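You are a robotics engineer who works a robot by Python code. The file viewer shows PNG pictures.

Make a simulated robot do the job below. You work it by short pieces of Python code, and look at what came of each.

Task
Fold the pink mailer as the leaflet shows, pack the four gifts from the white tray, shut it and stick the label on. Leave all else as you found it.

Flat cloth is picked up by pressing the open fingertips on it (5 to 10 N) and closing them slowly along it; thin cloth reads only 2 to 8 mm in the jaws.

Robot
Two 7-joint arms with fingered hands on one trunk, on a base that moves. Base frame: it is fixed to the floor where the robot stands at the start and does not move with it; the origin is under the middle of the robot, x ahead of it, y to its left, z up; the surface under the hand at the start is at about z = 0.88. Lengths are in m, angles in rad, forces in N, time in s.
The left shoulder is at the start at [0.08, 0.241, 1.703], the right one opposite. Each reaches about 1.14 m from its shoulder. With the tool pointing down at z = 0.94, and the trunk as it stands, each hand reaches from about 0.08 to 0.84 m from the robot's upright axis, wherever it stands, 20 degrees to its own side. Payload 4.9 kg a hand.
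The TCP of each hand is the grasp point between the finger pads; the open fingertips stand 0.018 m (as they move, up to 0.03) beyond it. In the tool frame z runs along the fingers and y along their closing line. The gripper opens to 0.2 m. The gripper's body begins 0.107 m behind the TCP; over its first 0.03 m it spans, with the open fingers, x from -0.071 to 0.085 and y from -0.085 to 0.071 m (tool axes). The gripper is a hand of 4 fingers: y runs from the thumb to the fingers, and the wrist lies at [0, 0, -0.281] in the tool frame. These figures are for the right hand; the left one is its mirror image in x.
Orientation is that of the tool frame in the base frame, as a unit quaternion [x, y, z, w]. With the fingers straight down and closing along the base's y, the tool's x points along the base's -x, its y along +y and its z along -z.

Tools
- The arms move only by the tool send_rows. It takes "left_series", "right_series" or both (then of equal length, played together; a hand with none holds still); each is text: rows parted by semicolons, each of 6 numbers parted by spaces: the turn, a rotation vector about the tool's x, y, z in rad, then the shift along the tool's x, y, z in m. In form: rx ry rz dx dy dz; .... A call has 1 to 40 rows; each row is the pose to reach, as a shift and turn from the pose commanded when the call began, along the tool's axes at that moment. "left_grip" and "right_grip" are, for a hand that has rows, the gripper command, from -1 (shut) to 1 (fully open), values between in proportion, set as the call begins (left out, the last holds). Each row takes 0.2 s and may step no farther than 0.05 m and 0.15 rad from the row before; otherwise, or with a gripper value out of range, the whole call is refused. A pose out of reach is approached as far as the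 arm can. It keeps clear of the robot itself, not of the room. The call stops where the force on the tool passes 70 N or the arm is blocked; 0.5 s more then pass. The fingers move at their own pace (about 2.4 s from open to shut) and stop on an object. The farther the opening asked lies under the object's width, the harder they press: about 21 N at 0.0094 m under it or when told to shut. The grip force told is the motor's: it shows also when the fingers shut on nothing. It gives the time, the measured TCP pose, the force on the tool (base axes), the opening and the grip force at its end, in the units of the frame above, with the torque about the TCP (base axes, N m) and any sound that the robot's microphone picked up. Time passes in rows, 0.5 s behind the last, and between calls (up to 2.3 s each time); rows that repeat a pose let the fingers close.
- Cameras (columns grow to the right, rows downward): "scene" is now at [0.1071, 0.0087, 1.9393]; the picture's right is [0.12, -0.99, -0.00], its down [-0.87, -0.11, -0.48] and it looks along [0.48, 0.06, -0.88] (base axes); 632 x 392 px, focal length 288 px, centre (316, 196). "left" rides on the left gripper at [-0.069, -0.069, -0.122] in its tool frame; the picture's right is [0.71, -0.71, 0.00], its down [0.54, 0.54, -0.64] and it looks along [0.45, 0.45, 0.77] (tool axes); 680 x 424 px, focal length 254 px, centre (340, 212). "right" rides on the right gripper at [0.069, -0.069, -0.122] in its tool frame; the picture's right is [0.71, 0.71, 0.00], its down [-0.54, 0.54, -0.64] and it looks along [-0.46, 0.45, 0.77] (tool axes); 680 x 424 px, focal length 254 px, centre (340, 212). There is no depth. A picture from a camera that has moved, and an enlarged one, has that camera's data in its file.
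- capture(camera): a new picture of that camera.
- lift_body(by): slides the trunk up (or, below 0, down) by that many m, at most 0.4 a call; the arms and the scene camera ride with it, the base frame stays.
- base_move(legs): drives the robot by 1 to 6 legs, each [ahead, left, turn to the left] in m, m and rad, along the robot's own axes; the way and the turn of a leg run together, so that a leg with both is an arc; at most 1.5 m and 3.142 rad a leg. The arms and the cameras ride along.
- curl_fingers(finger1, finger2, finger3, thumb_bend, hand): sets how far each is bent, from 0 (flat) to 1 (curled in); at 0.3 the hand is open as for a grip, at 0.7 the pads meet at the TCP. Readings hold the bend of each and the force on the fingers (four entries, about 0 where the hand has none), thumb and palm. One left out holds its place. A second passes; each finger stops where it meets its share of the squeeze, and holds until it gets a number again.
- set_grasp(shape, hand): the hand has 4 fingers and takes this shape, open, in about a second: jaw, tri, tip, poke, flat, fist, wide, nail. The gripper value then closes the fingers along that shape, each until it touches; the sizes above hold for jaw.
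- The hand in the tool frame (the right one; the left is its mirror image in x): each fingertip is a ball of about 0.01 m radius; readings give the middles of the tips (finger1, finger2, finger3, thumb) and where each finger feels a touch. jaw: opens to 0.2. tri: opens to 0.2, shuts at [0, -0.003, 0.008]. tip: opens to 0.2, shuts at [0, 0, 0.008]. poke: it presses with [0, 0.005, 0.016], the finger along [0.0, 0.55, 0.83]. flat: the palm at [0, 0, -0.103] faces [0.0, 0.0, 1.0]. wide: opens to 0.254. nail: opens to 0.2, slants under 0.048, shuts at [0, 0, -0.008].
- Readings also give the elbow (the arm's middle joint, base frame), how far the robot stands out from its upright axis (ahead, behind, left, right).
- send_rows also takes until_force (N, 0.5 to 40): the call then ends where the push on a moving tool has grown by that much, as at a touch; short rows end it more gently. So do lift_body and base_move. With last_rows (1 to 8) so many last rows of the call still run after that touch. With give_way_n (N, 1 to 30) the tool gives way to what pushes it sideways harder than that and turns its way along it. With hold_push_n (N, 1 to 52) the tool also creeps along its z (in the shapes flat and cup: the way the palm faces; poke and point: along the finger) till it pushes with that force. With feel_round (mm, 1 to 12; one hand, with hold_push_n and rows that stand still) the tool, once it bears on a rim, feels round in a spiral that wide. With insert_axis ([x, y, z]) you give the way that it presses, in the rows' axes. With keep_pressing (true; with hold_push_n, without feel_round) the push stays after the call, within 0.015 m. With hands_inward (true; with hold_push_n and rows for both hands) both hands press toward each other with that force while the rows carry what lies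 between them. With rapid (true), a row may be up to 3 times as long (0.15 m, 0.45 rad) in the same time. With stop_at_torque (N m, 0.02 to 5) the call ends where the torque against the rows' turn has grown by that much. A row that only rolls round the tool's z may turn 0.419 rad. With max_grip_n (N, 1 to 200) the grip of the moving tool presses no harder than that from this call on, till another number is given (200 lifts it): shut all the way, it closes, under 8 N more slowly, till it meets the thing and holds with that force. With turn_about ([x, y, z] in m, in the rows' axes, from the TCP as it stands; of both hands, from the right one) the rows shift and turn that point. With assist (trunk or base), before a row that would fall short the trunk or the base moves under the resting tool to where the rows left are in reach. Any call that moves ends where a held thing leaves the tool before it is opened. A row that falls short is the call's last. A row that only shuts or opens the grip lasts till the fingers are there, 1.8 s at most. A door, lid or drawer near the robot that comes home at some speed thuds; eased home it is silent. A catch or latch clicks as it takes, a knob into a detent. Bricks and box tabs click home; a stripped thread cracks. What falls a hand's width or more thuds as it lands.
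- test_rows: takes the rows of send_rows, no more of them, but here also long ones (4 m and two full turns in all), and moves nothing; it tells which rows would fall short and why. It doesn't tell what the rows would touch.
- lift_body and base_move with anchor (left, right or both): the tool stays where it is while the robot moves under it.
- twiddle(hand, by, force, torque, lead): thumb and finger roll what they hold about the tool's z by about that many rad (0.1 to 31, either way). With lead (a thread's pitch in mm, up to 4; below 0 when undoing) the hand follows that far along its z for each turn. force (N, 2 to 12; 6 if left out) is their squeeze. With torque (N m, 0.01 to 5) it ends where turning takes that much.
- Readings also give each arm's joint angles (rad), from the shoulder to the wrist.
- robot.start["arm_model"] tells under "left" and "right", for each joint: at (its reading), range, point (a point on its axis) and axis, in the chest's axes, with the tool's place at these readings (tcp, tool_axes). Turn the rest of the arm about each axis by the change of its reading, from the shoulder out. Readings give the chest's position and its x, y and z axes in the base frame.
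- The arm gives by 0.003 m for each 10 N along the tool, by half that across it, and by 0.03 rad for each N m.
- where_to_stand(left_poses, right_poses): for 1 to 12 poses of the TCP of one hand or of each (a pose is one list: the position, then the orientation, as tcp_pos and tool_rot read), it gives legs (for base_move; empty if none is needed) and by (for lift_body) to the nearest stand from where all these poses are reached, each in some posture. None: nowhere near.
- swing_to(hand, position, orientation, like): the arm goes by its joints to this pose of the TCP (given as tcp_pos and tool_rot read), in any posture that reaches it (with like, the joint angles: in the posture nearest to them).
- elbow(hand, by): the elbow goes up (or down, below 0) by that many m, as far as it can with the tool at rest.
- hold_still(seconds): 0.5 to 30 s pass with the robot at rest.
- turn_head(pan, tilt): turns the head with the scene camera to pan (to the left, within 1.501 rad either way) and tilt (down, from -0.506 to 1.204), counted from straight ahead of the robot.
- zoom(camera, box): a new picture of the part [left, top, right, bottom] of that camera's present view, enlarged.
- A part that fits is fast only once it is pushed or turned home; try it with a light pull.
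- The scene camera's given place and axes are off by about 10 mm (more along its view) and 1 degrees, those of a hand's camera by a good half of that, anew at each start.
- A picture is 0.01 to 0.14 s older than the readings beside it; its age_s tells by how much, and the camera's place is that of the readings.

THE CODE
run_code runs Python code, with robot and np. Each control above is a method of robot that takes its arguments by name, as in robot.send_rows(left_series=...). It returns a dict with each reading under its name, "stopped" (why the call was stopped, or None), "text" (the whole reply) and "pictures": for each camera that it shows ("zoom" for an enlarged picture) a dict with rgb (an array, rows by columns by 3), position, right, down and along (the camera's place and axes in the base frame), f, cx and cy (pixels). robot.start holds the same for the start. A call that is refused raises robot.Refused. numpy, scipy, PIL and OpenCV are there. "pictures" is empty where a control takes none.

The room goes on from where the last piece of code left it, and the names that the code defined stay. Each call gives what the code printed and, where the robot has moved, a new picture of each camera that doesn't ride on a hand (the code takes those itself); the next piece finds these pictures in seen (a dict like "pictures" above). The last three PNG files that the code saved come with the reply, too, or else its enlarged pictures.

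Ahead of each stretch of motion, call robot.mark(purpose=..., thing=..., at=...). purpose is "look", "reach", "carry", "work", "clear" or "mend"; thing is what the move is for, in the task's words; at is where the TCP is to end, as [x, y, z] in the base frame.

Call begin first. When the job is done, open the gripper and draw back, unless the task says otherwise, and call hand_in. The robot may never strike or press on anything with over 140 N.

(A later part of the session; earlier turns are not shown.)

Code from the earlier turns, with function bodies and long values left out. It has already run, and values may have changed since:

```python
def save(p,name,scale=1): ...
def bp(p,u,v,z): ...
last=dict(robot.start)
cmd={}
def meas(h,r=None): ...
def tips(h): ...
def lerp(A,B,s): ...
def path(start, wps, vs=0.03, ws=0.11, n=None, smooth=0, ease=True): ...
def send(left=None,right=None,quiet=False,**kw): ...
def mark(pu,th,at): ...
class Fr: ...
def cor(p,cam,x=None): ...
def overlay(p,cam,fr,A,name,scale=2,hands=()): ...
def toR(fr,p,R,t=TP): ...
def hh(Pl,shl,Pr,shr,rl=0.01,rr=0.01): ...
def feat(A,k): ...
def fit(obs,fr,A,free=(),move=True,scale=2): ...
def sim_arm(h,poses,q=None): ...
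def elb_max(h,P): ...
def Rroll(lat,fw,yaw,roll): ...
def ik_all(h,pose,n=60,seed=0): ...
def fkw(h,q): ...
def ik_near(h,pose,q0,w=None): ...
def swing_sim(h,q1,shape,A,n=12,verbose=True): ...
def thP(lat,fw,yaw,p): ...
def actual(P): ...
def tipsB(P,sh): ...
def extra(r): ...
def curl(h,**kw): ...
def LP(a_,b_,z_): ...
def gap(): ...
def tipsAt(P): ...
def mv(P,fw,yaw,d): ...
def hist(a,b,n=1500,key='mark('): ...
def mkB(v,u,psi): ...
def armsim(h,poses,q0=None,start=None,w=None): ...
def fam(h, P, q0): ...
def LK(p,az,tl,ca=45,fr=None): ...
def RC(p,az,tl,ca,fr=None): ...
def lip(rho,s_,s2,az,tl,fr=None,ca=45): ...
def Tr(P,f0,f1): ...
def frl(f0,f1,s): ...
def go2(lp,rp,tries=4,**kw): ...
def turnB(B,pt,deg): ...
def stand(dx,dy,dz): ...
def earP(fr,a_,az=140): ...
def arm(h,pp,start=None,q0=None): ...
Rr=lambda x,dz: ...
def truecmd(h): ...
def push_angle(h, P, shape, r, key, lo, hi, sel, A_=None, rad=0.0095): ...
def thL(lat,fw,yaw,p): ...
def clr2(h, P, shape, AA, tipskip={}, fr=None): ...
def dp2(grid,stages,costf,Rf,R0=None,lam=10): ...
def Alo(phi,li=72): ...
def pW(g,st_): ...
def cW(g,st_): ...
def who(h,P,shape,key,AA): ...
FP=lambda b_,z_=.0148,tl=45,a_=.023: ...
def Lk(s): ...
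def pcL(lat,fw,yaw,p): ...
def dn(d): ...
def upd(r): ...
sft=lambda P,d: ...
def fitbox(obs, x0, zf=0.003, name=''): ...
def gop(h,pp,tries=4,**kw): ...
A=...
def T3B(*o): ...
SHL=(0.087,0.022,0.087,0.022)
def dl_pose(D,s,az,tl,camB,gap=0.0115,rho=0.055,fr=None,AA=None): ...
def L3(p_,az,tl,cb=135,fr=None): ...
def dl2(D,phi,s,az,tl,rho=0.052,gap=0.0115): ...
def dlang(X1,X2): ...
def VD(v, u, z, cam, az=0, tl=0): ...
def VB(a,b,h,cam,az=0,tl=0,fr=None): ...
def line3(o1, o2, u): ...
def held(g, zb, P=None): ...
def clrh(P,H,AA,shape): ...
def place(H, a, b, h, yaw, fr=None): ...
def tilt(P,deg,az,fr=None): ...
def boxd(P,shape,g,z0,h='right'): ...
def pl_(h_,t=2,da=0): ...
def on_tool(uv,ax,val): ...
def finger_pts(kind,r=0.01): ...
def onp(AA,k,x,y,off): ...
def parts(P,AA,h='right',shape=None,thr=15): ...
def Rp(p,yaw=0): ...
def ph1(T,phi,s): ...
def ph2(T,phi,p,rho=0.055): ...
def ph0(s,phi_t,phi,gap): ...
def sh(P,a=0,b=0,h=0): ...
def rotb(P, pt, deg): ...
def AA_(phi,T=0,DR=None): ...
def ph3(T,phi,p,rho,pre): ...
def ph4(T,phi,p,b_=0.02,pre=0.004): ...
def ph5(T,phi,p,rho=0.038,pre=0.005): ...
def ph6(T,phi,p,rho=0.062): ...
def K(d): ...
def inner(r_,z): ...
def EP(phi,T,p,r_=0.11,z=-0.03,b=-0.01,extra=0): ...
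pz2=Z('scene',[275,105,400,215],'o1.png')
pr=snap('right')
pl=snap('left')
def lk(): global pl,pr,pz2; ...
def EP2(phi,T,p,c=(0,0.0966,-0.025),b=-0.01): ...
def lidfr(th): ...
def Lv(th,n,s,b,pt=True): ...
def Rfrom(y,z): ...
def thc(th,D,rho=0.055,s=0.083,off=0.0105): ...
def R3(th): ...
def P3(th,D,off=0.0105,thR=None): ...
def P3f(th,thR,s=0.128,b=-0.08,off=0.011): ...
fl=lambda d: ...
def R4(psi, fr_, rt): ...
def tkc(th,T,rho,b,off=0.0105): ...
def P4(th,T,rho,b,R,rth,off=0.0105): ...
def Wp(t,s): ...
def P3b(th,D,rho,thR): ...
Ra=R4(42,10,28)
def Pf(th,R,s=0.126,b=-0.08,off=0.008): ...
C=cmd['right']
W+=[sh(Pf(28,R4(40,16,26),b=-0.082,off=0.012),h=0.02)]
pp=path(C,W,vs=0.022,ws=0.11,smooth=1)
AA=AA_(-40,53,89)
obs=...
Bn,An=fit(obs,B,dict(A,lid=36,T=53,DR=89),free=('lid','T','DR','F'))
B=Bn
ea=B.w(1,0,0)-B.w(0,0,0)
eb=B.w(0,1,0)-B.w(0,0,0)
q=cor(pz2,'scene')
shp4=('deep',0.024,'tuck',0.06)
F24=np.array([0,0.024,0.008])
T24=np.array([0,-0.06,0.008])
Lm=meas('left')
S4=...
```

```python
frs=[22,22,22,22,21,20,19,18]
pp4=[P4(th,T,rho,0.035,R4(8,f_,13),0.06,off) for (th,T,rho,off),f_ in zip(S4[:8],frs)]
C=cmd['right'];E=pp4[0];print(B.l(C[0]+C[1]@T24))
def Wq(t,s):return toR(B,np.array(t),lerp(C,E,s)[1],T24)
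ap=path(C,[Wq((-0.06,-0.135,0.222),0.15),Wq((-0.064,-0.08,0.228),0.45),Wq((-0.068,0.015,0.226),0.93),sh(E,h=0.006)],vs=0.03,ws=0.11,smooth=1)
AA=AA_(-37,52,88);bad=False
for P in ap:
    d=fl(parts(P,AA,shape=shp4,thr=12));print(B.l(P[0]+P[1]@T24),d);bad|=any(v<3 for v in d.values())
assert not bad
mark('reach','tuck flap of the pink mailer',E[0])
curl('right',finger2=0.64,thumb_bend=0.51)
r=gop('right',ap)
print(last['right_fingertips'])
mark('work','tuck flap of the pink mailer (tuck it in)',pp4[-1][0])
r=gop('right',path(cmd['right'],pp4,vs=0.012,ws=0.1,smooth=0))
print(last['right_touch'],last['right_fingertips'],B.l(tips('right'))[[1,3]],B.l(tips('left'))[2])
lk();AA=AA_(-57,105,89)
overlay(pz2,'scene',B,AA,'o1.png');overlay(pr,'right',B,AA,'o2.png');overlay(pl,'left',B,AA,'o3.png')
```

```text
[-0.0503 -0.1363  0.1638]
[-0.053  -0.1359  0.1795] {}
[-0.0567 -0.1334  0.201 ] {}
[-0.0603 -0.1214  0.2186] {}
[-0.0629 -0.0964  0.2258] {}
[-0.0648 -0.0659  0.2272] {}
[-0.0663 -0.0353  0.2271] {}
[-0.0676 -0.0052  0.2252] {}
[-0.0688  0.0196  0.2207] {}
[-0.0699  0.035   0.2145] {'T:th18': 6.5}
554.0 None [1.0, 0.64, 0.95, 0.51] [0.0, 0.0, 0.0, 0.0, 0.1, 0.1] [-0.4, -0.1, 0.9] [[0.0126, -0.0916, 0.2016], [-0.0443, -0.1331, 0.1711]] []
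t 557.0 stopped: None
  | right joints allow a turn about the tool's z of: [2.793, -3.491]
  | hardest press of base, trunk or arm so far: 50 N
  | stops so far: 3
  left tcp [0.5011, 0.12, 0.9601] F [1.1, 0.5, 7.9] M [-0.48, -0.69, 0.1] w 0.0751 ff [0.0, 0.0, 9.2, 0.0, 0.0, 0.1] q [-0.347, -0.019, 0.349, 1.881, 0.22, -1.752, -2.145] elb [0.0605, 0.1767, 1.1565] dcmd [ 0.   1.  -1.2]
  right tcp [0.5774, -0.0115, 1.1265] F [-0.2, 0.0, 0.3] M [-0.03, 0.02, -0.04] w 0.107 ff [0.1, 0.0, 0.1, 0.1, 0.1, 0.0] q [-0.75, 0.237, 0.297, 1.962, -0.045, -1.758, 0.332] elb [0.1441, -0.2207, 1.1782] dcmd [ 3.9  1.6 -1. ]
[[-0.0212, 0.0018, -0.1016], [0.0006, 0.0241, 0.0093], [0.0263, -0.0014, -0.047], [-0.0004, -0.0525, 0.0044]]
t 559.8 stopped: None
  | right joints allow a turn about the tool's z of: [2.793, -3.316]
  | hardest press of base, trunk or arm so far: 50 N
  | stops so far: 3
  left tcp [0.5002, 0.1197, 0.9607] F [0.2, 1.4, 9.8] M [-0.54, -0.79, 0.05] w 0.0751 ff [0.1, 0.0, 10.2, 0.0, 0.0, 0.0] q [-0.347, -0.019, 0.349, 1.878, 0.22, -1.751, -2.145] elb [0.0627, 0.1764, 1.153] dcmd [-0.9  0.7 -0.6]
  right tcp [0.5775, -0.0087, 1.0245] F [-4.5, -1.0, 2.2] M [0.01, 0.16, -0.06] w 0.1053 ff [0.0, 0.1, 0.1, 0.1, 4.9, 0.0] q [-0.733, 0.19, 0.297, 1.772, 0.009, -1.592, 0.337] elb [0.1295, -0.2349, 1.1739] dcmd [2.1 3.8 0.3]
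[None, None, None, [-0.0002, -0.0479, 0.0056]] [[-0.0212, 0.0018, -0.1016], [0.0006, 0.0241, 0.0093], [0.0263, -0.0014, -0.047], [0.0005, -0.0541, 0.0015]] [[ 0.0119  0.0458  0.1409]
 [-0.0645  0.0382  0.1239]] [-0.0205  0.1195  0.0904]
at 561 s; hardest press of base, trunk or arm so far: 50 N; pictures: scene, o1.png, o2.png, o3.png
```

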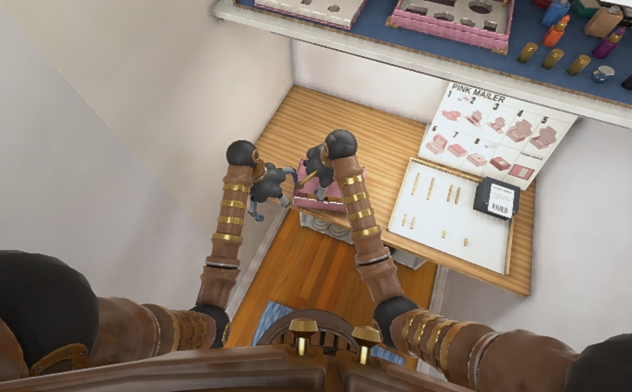

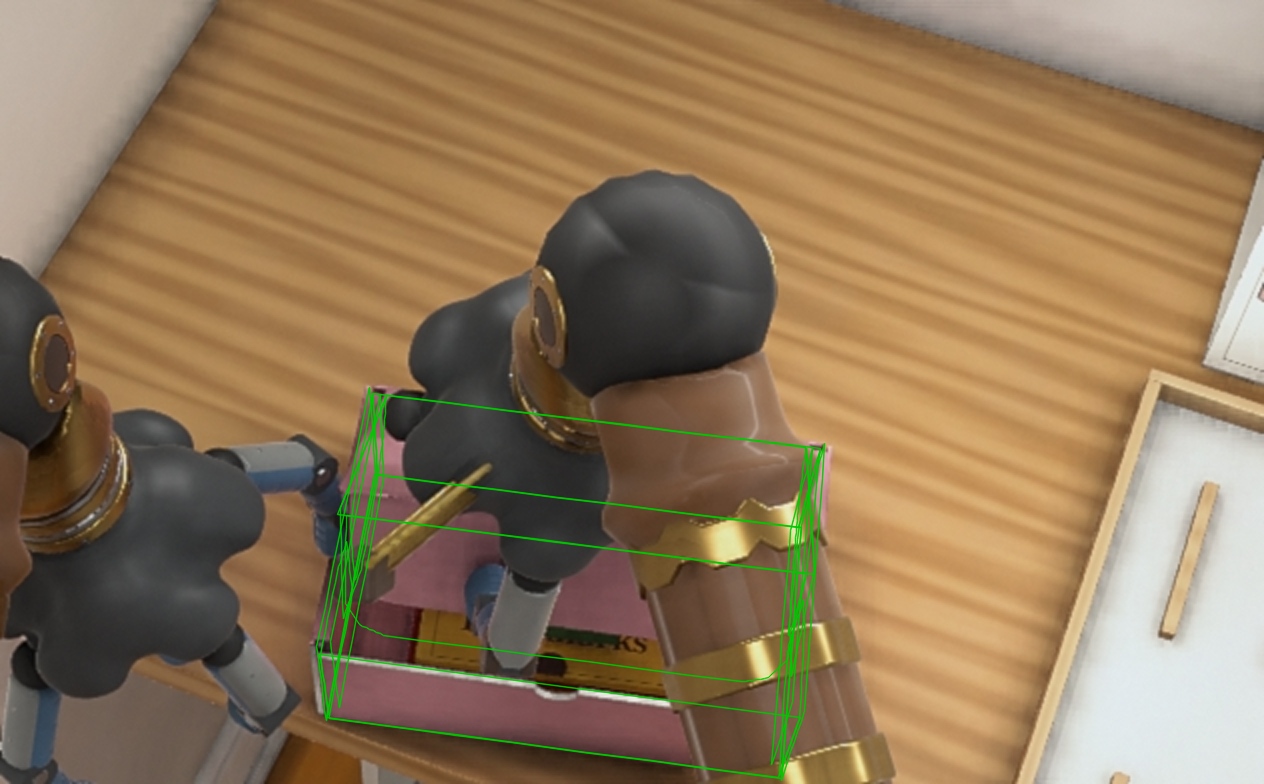

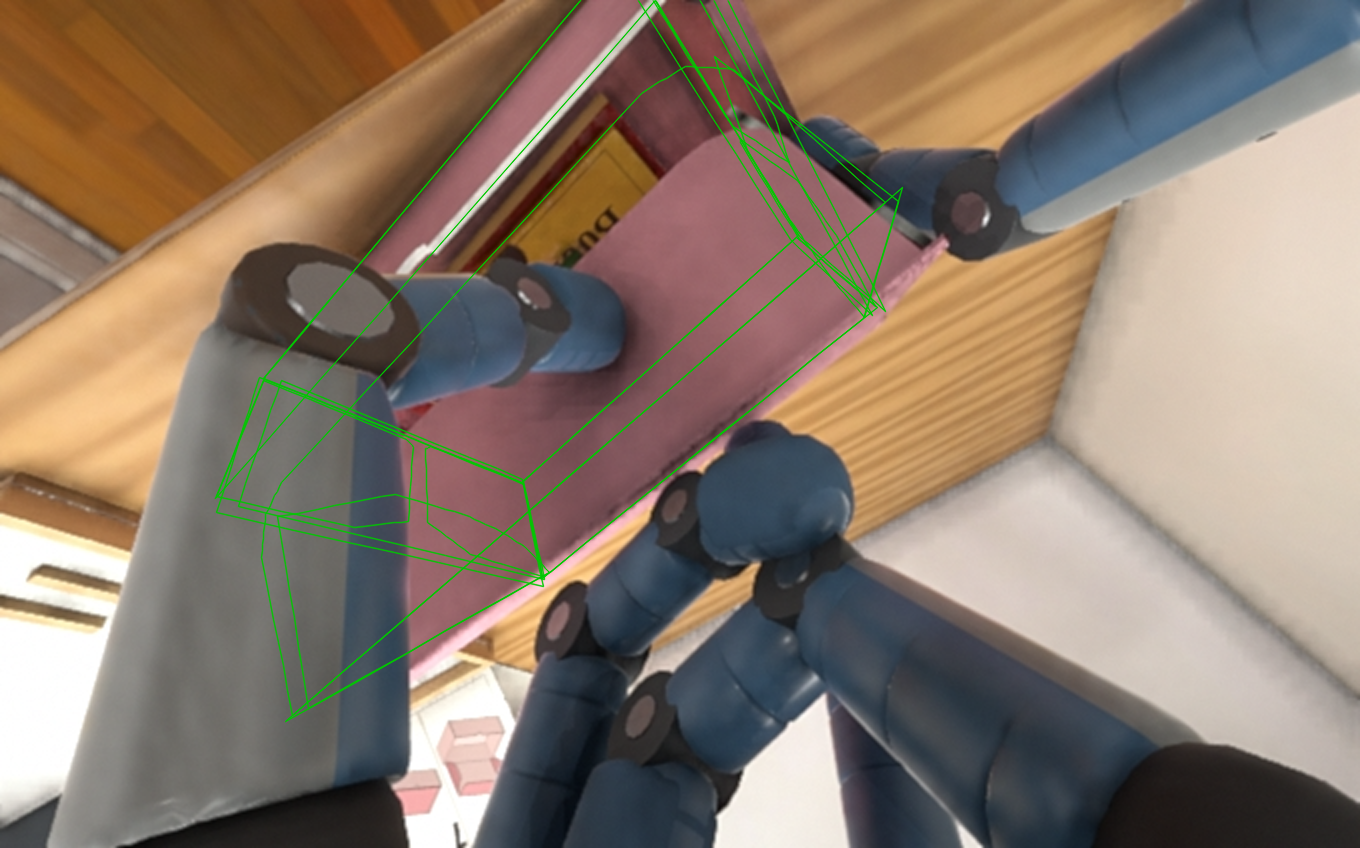

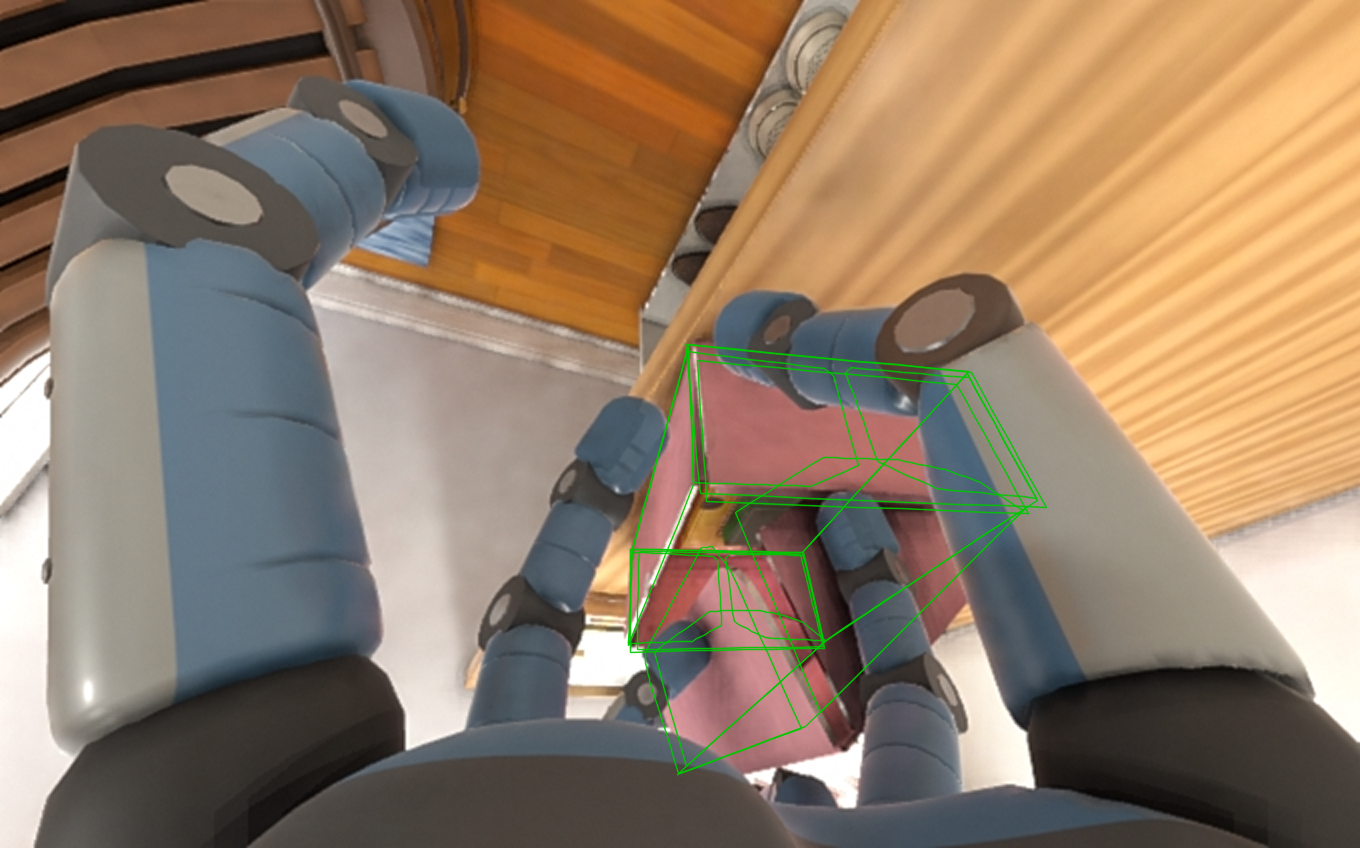

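```python
obs=[(pr,'right',K({'lid2':(946,242)})),(pl,'left',K({'lid2':(845,748)})),(pz2,'scene',K({'T4':(385,603)}))]
_,An=fit(obs,B,dict(A,lid=52,T=106,DR=89),free=('lid','T'),move=False)
Pm=meas('right');c=B.l(Pm[0]+Pm[1]@np.array(last['right_touch'][3]));cr=onp(An,'T',0,0,0);print('touch',c,'crease',cr,'rho',np.hypot(*(c-cr)[[0,2]]),'dir',np.degrees(np.arctan2(-(c-cr)[0],(c-cr)[2])),'edge',onp(An,'T',.073,0,0))
overlay(pz2,'scene',B,An,'o1.png');overlay(pr,'right',B,An,'o2.png');overlay(pl,'left',B,An,'o3.png')
```

```text
fit [ 0.1052 -0.3687  0.0015] yaw 14.1 {'lid': 52.6, 'T': 114.1} rms 3.08
touch [-0.0573  0.0388  0.1218] crease [-0.0412  0.      0.1679] rho 0.04877092969436916 dir 160.70023651105438 edge [-0.0586  0.      0.097 ]
at 561 s; hardest press of base, trunk or arm so far: 50 N; pictures: o1.png, o2.png, o3.png
```

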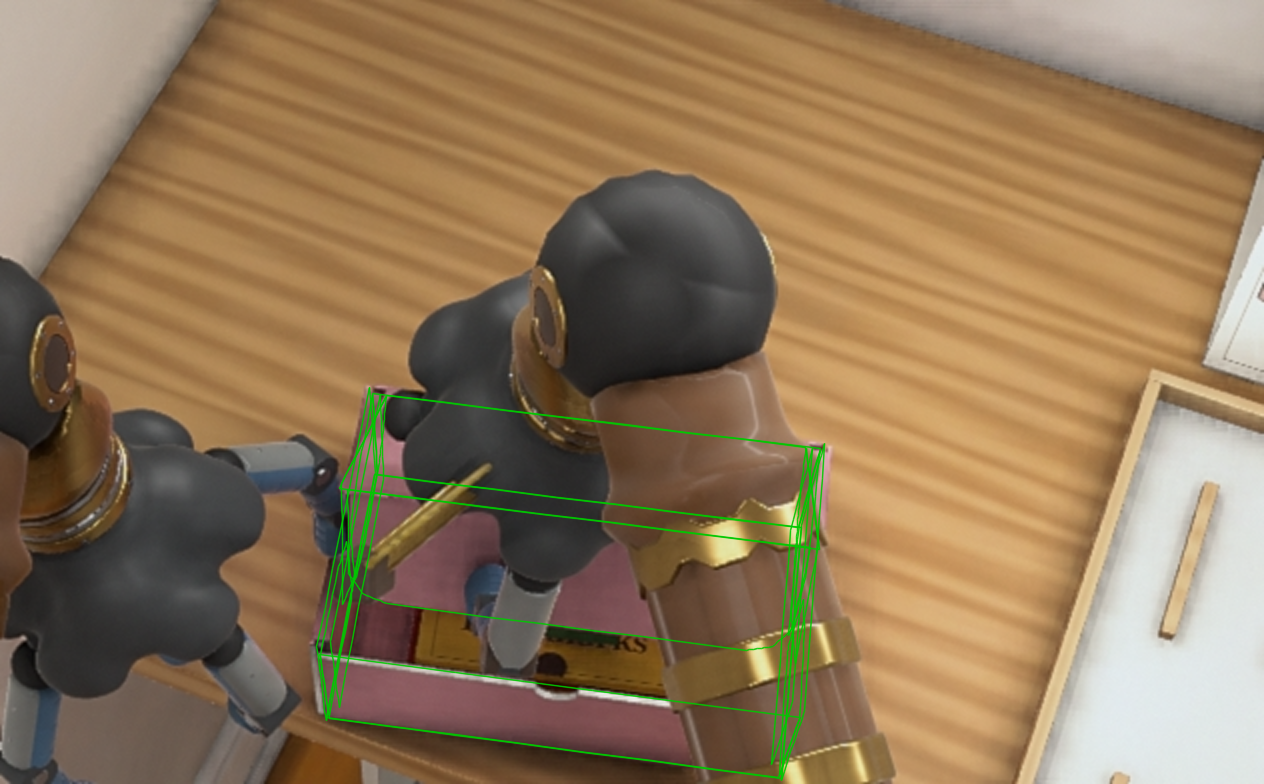

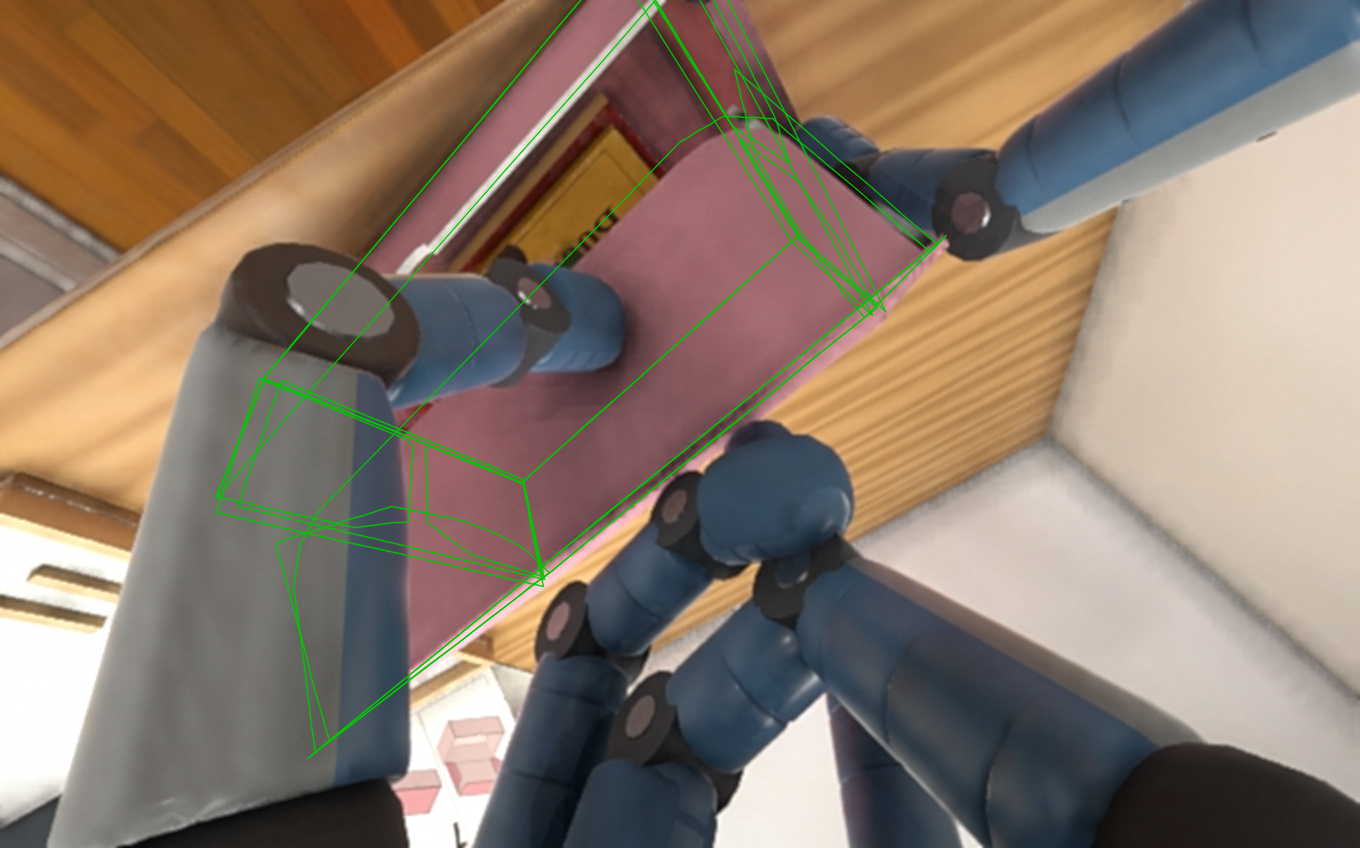

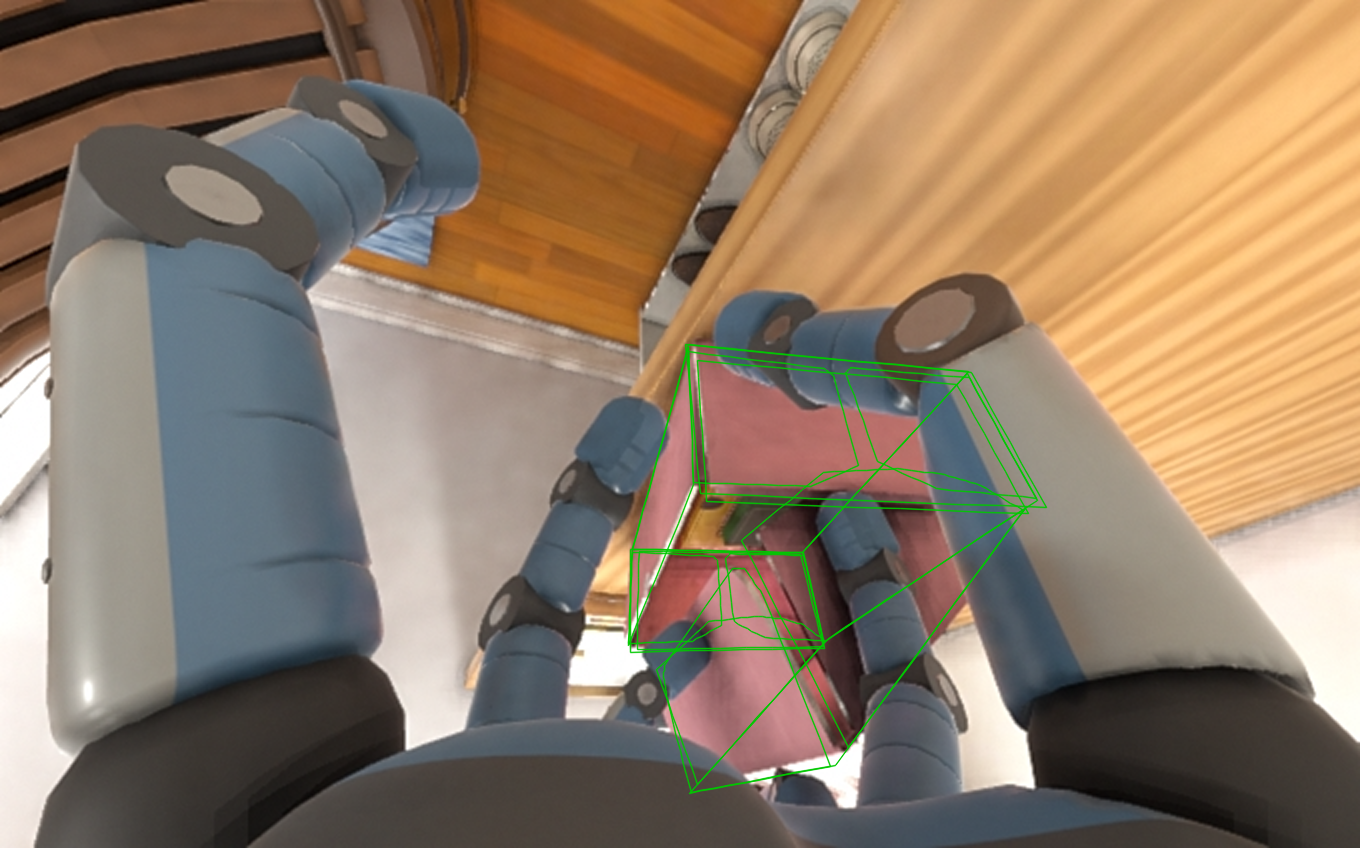

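```python
C=cmd['right'];Hh=onp(A,'lid',0,0,0);f2t=np.array(last['right_fingertips'][1]);tht=np.array(last['right_fingertips'][3])
pp=[]
for d_,bk in((2,0.3),(5,1),(8,2),(11,3.2),(14,4.6),(16,5.8)):
    P=rotb(C,Hh,-d_);P=rotb(P,B.l(P[0]+P[1]@f2t),bk);pp.append(P)
    print(d_,B.l(P[0]+P[1]@tht),B.l(P[0]+P[1]@f2t),fl(parts(P,AA_(-(51+d_*0.93),106,89),shape=('deep',0.024,'tuck',0.054),thr=8)),hh(Lm,SHL,P,shp4))
```

```text
2 [-0.0679  0.0345  0.1183] [0.0076 0.042  0.1386] {'lid:f218': -2.6, 'lid:f313': -1.1, 'T:f313': 0.4, 'T:th18': -9.1} 47
5 [-0.0703  0.0345  0.1116] [0.0044 0.042  0.1349] {'lid:f218': -2.9, 'lid:f313': -1.0, 'T:f313': 0.5, 'T:th18': -8.6} 47
8 [-0.0724  0.0345  0.1051] [0.0014 0.042  0.131 ] {'lid:f218': -3.2, 'lid:f313': -0.6, 'T:f313': 0.8, 'T:th18': -7.8} 46
11 [-0.0743  0.0345  0.0987] [-0.0014  0.042   0.127 ] {'F:th18': 8.0, 'lid:f218': -3.6, 'lid:f313': -0.1, 'T:f313': 1.3, 'T:th18': -6.8} 47
14 [-0.0761  0.0345  0.0925] [-0.0039  0.042   0.1228] {'F:th18': 1.9, 'lid:f218': -3.9, 'lid:f313': 0.6, 'T:f313': 2.0, 'T:th18': -5.7} 46
16 [-0.0773  0.0345  0.0887] [-0.0055  0.042   0.1199] {'F:th18': -1.8, 'lid:f218': -4.1, 'lid:f313': 1.3, 'T:f313': 2.7, 'T:th18': -4.7} 46
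at 561 s; hardest press of base, trunk or arm so far: 50 N; pictures: none, as the robot has not moved
```

```python
P=rotb(C,Hh,-13.3);P=rotb(P,B.l(P[0]+P[1]@f2t),4.3)
pq=pp[:4]+[P]
mark('work','tuck flap of the pink mailer (tuck it in)',P[0])
r=gop('right',pq)
print(last['right_touch'],last['right_fingertips'],B.l(tips('right'))[[1,3]],B.l(tips('left'))[2])
lk();AA=AA_(-65,105,89)
overlay(pz2,'scene',B,AA,'o1.png');save(pr,'o2.png',2);overlay(pl,'left',B,AA,'o3.png')
```

```text
t 562.5 stopped: None
  | right joints allow a turn about the tool's z of: [2.618, -3.316]
  | hardest press of base, trunk or arm so far: 50 N
  | stops so far: 3
  left tcp [0.5, 0.1207, 0.96] F [-1.1, 1.2, 8.5] M [-0.64, -0.76, 0.1] w 0.0751 ff [0.1, 0.0, 14.4, 0.0, 0.0, 0.0] q [-0.347, -0.017, 0.349, 1.878, 0.218, -1.754, -2.145] elb [0.0636, 0.1749, 1.1565] dcmd [-1.1  1.7 -1.3]
  right tcp [0.5633, -0.0123, 1.005] F [0.3, 0.7, 4.1] M [0.06, -0.09, -0.03] w 0.1109 ff [0.0, 4.4, 0.1, 0.0, 0.9, 0.1] q [-0.773, 0.061, 0.257, 1.833, -0.063, -1.377, 0.396] elb [0.0861, -0.2679, 1.1564] dcmd [0.9 0.1 2. ]
[None, [-0.0036, 0.022, 0.0182], None, [-0.0024, -0.0593, 0.0091]] [[-0.0212, 0.0018, -0.1016], [0.0007, 0.0259, 0.0076], [0.0263, -0.0014, -0.047], [0.0002, -0.0655, 0.0033]] [[-0.0017  0.0419  0.1281]
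 [-0.084   0.0337  0.089 ]] [-0.0193  0.1184  0.0888]
at 562 s; hardest press of base, trunk or arm so far: 50 N; pictures: scene, o1.png, o2.png, o3.png
```

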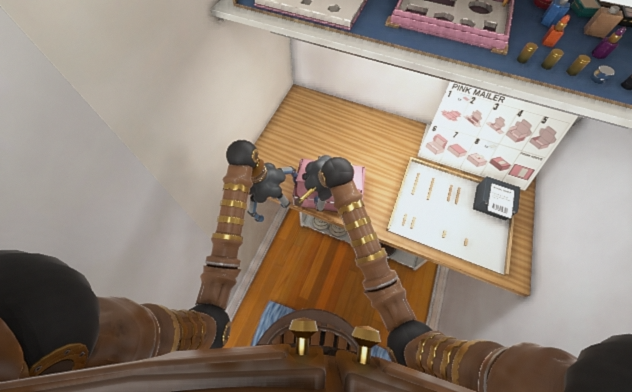

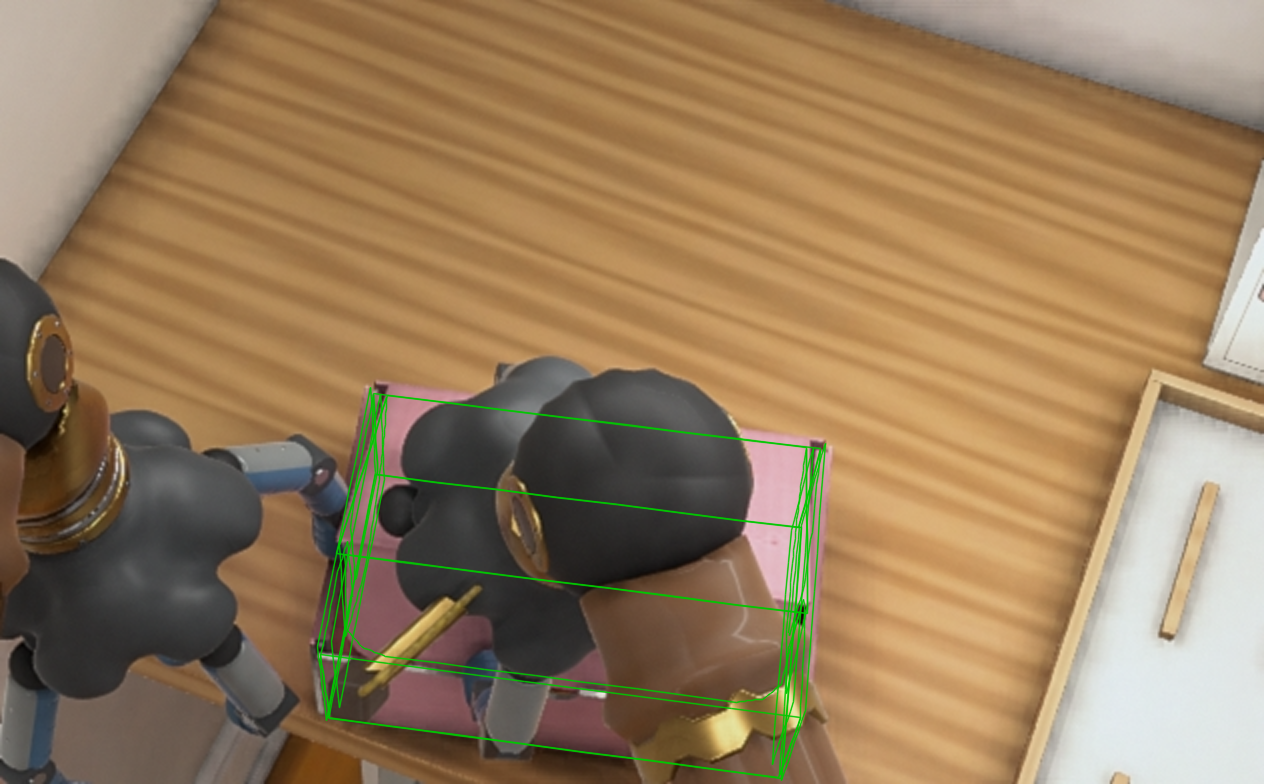

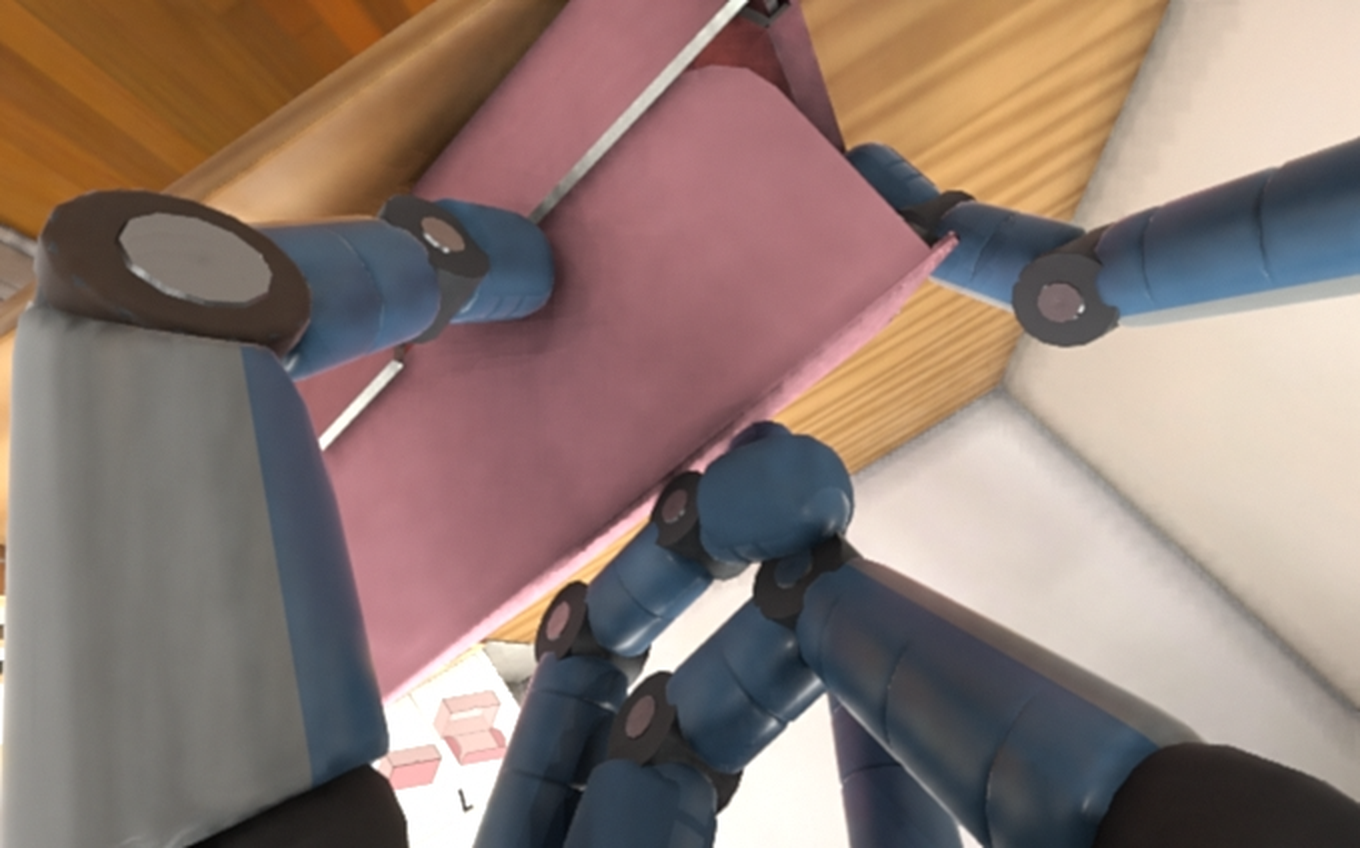

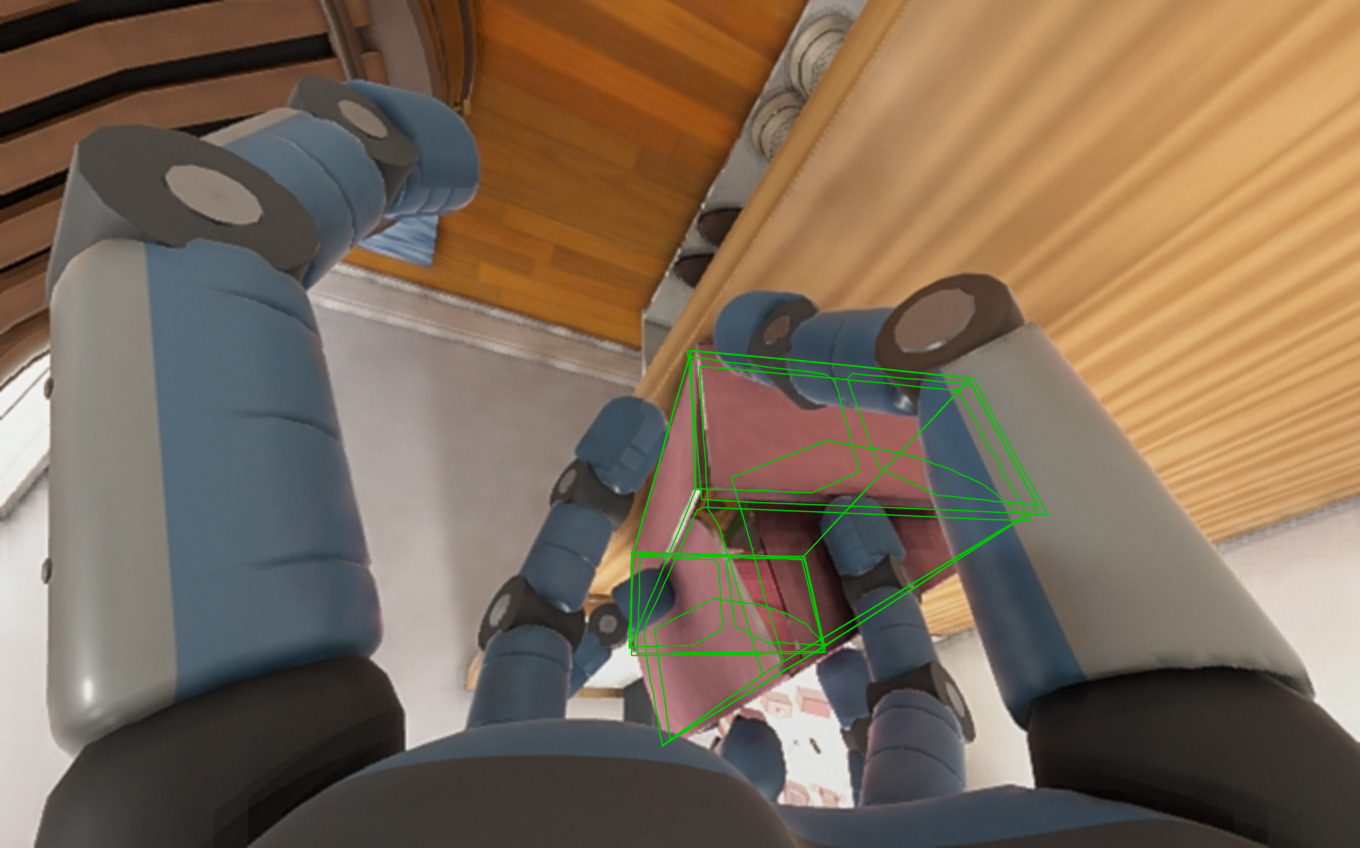

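```python
C=cmd['right'];F2n=np.array([0.0007,0.024,0.0093])
f2=B.l(C[0]+C[1]@F2n)-lidfr(63.5)[0];print(np.round([f2@v for v in lidfr(63.5)[1:]],4))
def Pg(th,fr_,s=0.093,off=0.006,rt=13):return toR(B,Lv(th,-off,s,0.042),R4(8,fr_,rt),F2n)
rp=[Pg(*x) for x in((65.5,24,.091),(68,20,.092),(70.5,17,.093),(73,15,.094),(77,13,.095),(81,12,.096),(84,12,.096))]
for P,th in zip(rp,(65.5,68,70.5,73,77,81,84)):print(th,B.l(P[0]+P[1]@np.array([0,-0.0655,0.0033])),fl(parts(P,AA_(-th,96,89),shape=('deep',0.024,'tuck',0.062),thr=8)))
L0=truecmd('left');cmd['left']=L0
lp=[L0]*3+[sh(L0,h=0.014,b=0.004),sh(L0,h=0.035,b=0.016),sh(L0,h=0.05,b=0.028),sh(L0,h=0.055,b=0.033)]
arm('left',lp);arm('right',rp)
mark('work','lid of the pink mailer (press it shut)',rp[-1][0])
r=send(left=lp,right=rp)
print(last['right_touch'],last['right_fingertips'],B.l(tips('right'))[[1,3]],B.l(tips('left'))[2])
lk();AA=AA_(-83,95,89)
overlay(pz2,'scene',B,AA,'o1.png');save(pr,'o2.png',2);save(pl,'o3.png',2)
```

```text
[-0.007   0.0936  0.0421]
65.5 [-0.0866  0.035   0.0869] {'F:th18': -2.9, 'lid:f218': -4.5, 'lid:f313': 4.2, 'T:f313': 6.7, 'T:th18': -7.3}
68 [-0.0913  0.034   0.0894] {'F:th18': 1.0, 'lid:f218': -4.5, 'T:th18': -0.3}
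70.5 [-0.095   0.0333  0.0904] {'F:th18': 4.1, 'lid:f218': -4.5, 'T:th18': 5.1}
73 [-0.0981  0.0327  0.0898] {'F:th18': 6.0, 'lid:f218': -4.4}
77 [-0.1017  0.0322  0.0868] {'F:th18': 7.7, 'lid:f218': -4.4}
81 [-0.1046  0.0319  0.082 ] {'lid:f218': -4.4}
84 [-0.1056  0.0319  0.077 ] {'lid:f218': -4.4}
left err 0.0000 j6 -1.88 -1.81 j7 -2.2 -2.17 j5 0.22 0.22 j4min 1.91 elb x> 0.12 |y|> 0.24 u [0.28 0.28] wrist x> 0.52 wrist u [0.15 0.16]
right err 0.0000 j6 -1.57 -1.5 j7 0.33 0.36 j5 0.01 0.07 j4min 1.7 elb x> 0.16 |y|> 0.18 u [0.67 0.69] wrist x> 0.52 wrist u [0.42 0.42]
t 563.3 stopped: stopped in row 2 (right hand): the held thing left the tool; the commanded pose is now the measured one
  | left joints allow a turn about the tool's z of: [0.873, -5.061]
  | right joints allow a turn about the tool's z of: [2.618, -3.316]
  | hardest press of base, trunk or arm so far: 50 N
  | stops so far: 3
  | stopped in row 2 (right hand): the held thing left the tool; the commanded pose is now the measured one
  left tcp [0.5019, 0.1203, 0.9611] F [1.4, 0.3, 3.5] M [-0.15, -0.23, 0.1] w 0.0751 ff [0.0, 0.1, 3.3, 0.0, 0.0, 0.0] q [-0.344, -0.026, 0.351, 1.888, 0.232, -1.742, -2.143] elb [0.0589, 0.1788, 1.1542] dcmd [0. 0. 0.]
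  right tcp [0.5655, -0.012, 1.0049] F [-0.2, 0.9, 0.5] M [-0.02, -0.03, -0.02] w 0.1101 ff [0.1, 0.6, 0.0, 0.1, 0.1, 0.0] q [-0.771, 0.059, 0.257, 1.834, -0.058, -1.377, 0.396] elb [0.0825, -0.2687, 1.1573] dcmd [0. 0. 0.]
[None, [-0.0063, 0.017, 0.0149], None, None] [[-0.0212, 0.0018, -0.1016], [-0.0018, 0.022, 0.006], [0.0263, -0.0014, -0.047], [-0.0008, -0.0672, 0.0009]] [[-0.0032  0.0392  0.1272]
 [-0.0843  0.0325  0.0901]] [-0.0207  0.1214  0.0891]
at 563 s; hardest press of base, trunk or arm so far: 50 N; pictures: scene, o1.png, o2.png, o3.png
```

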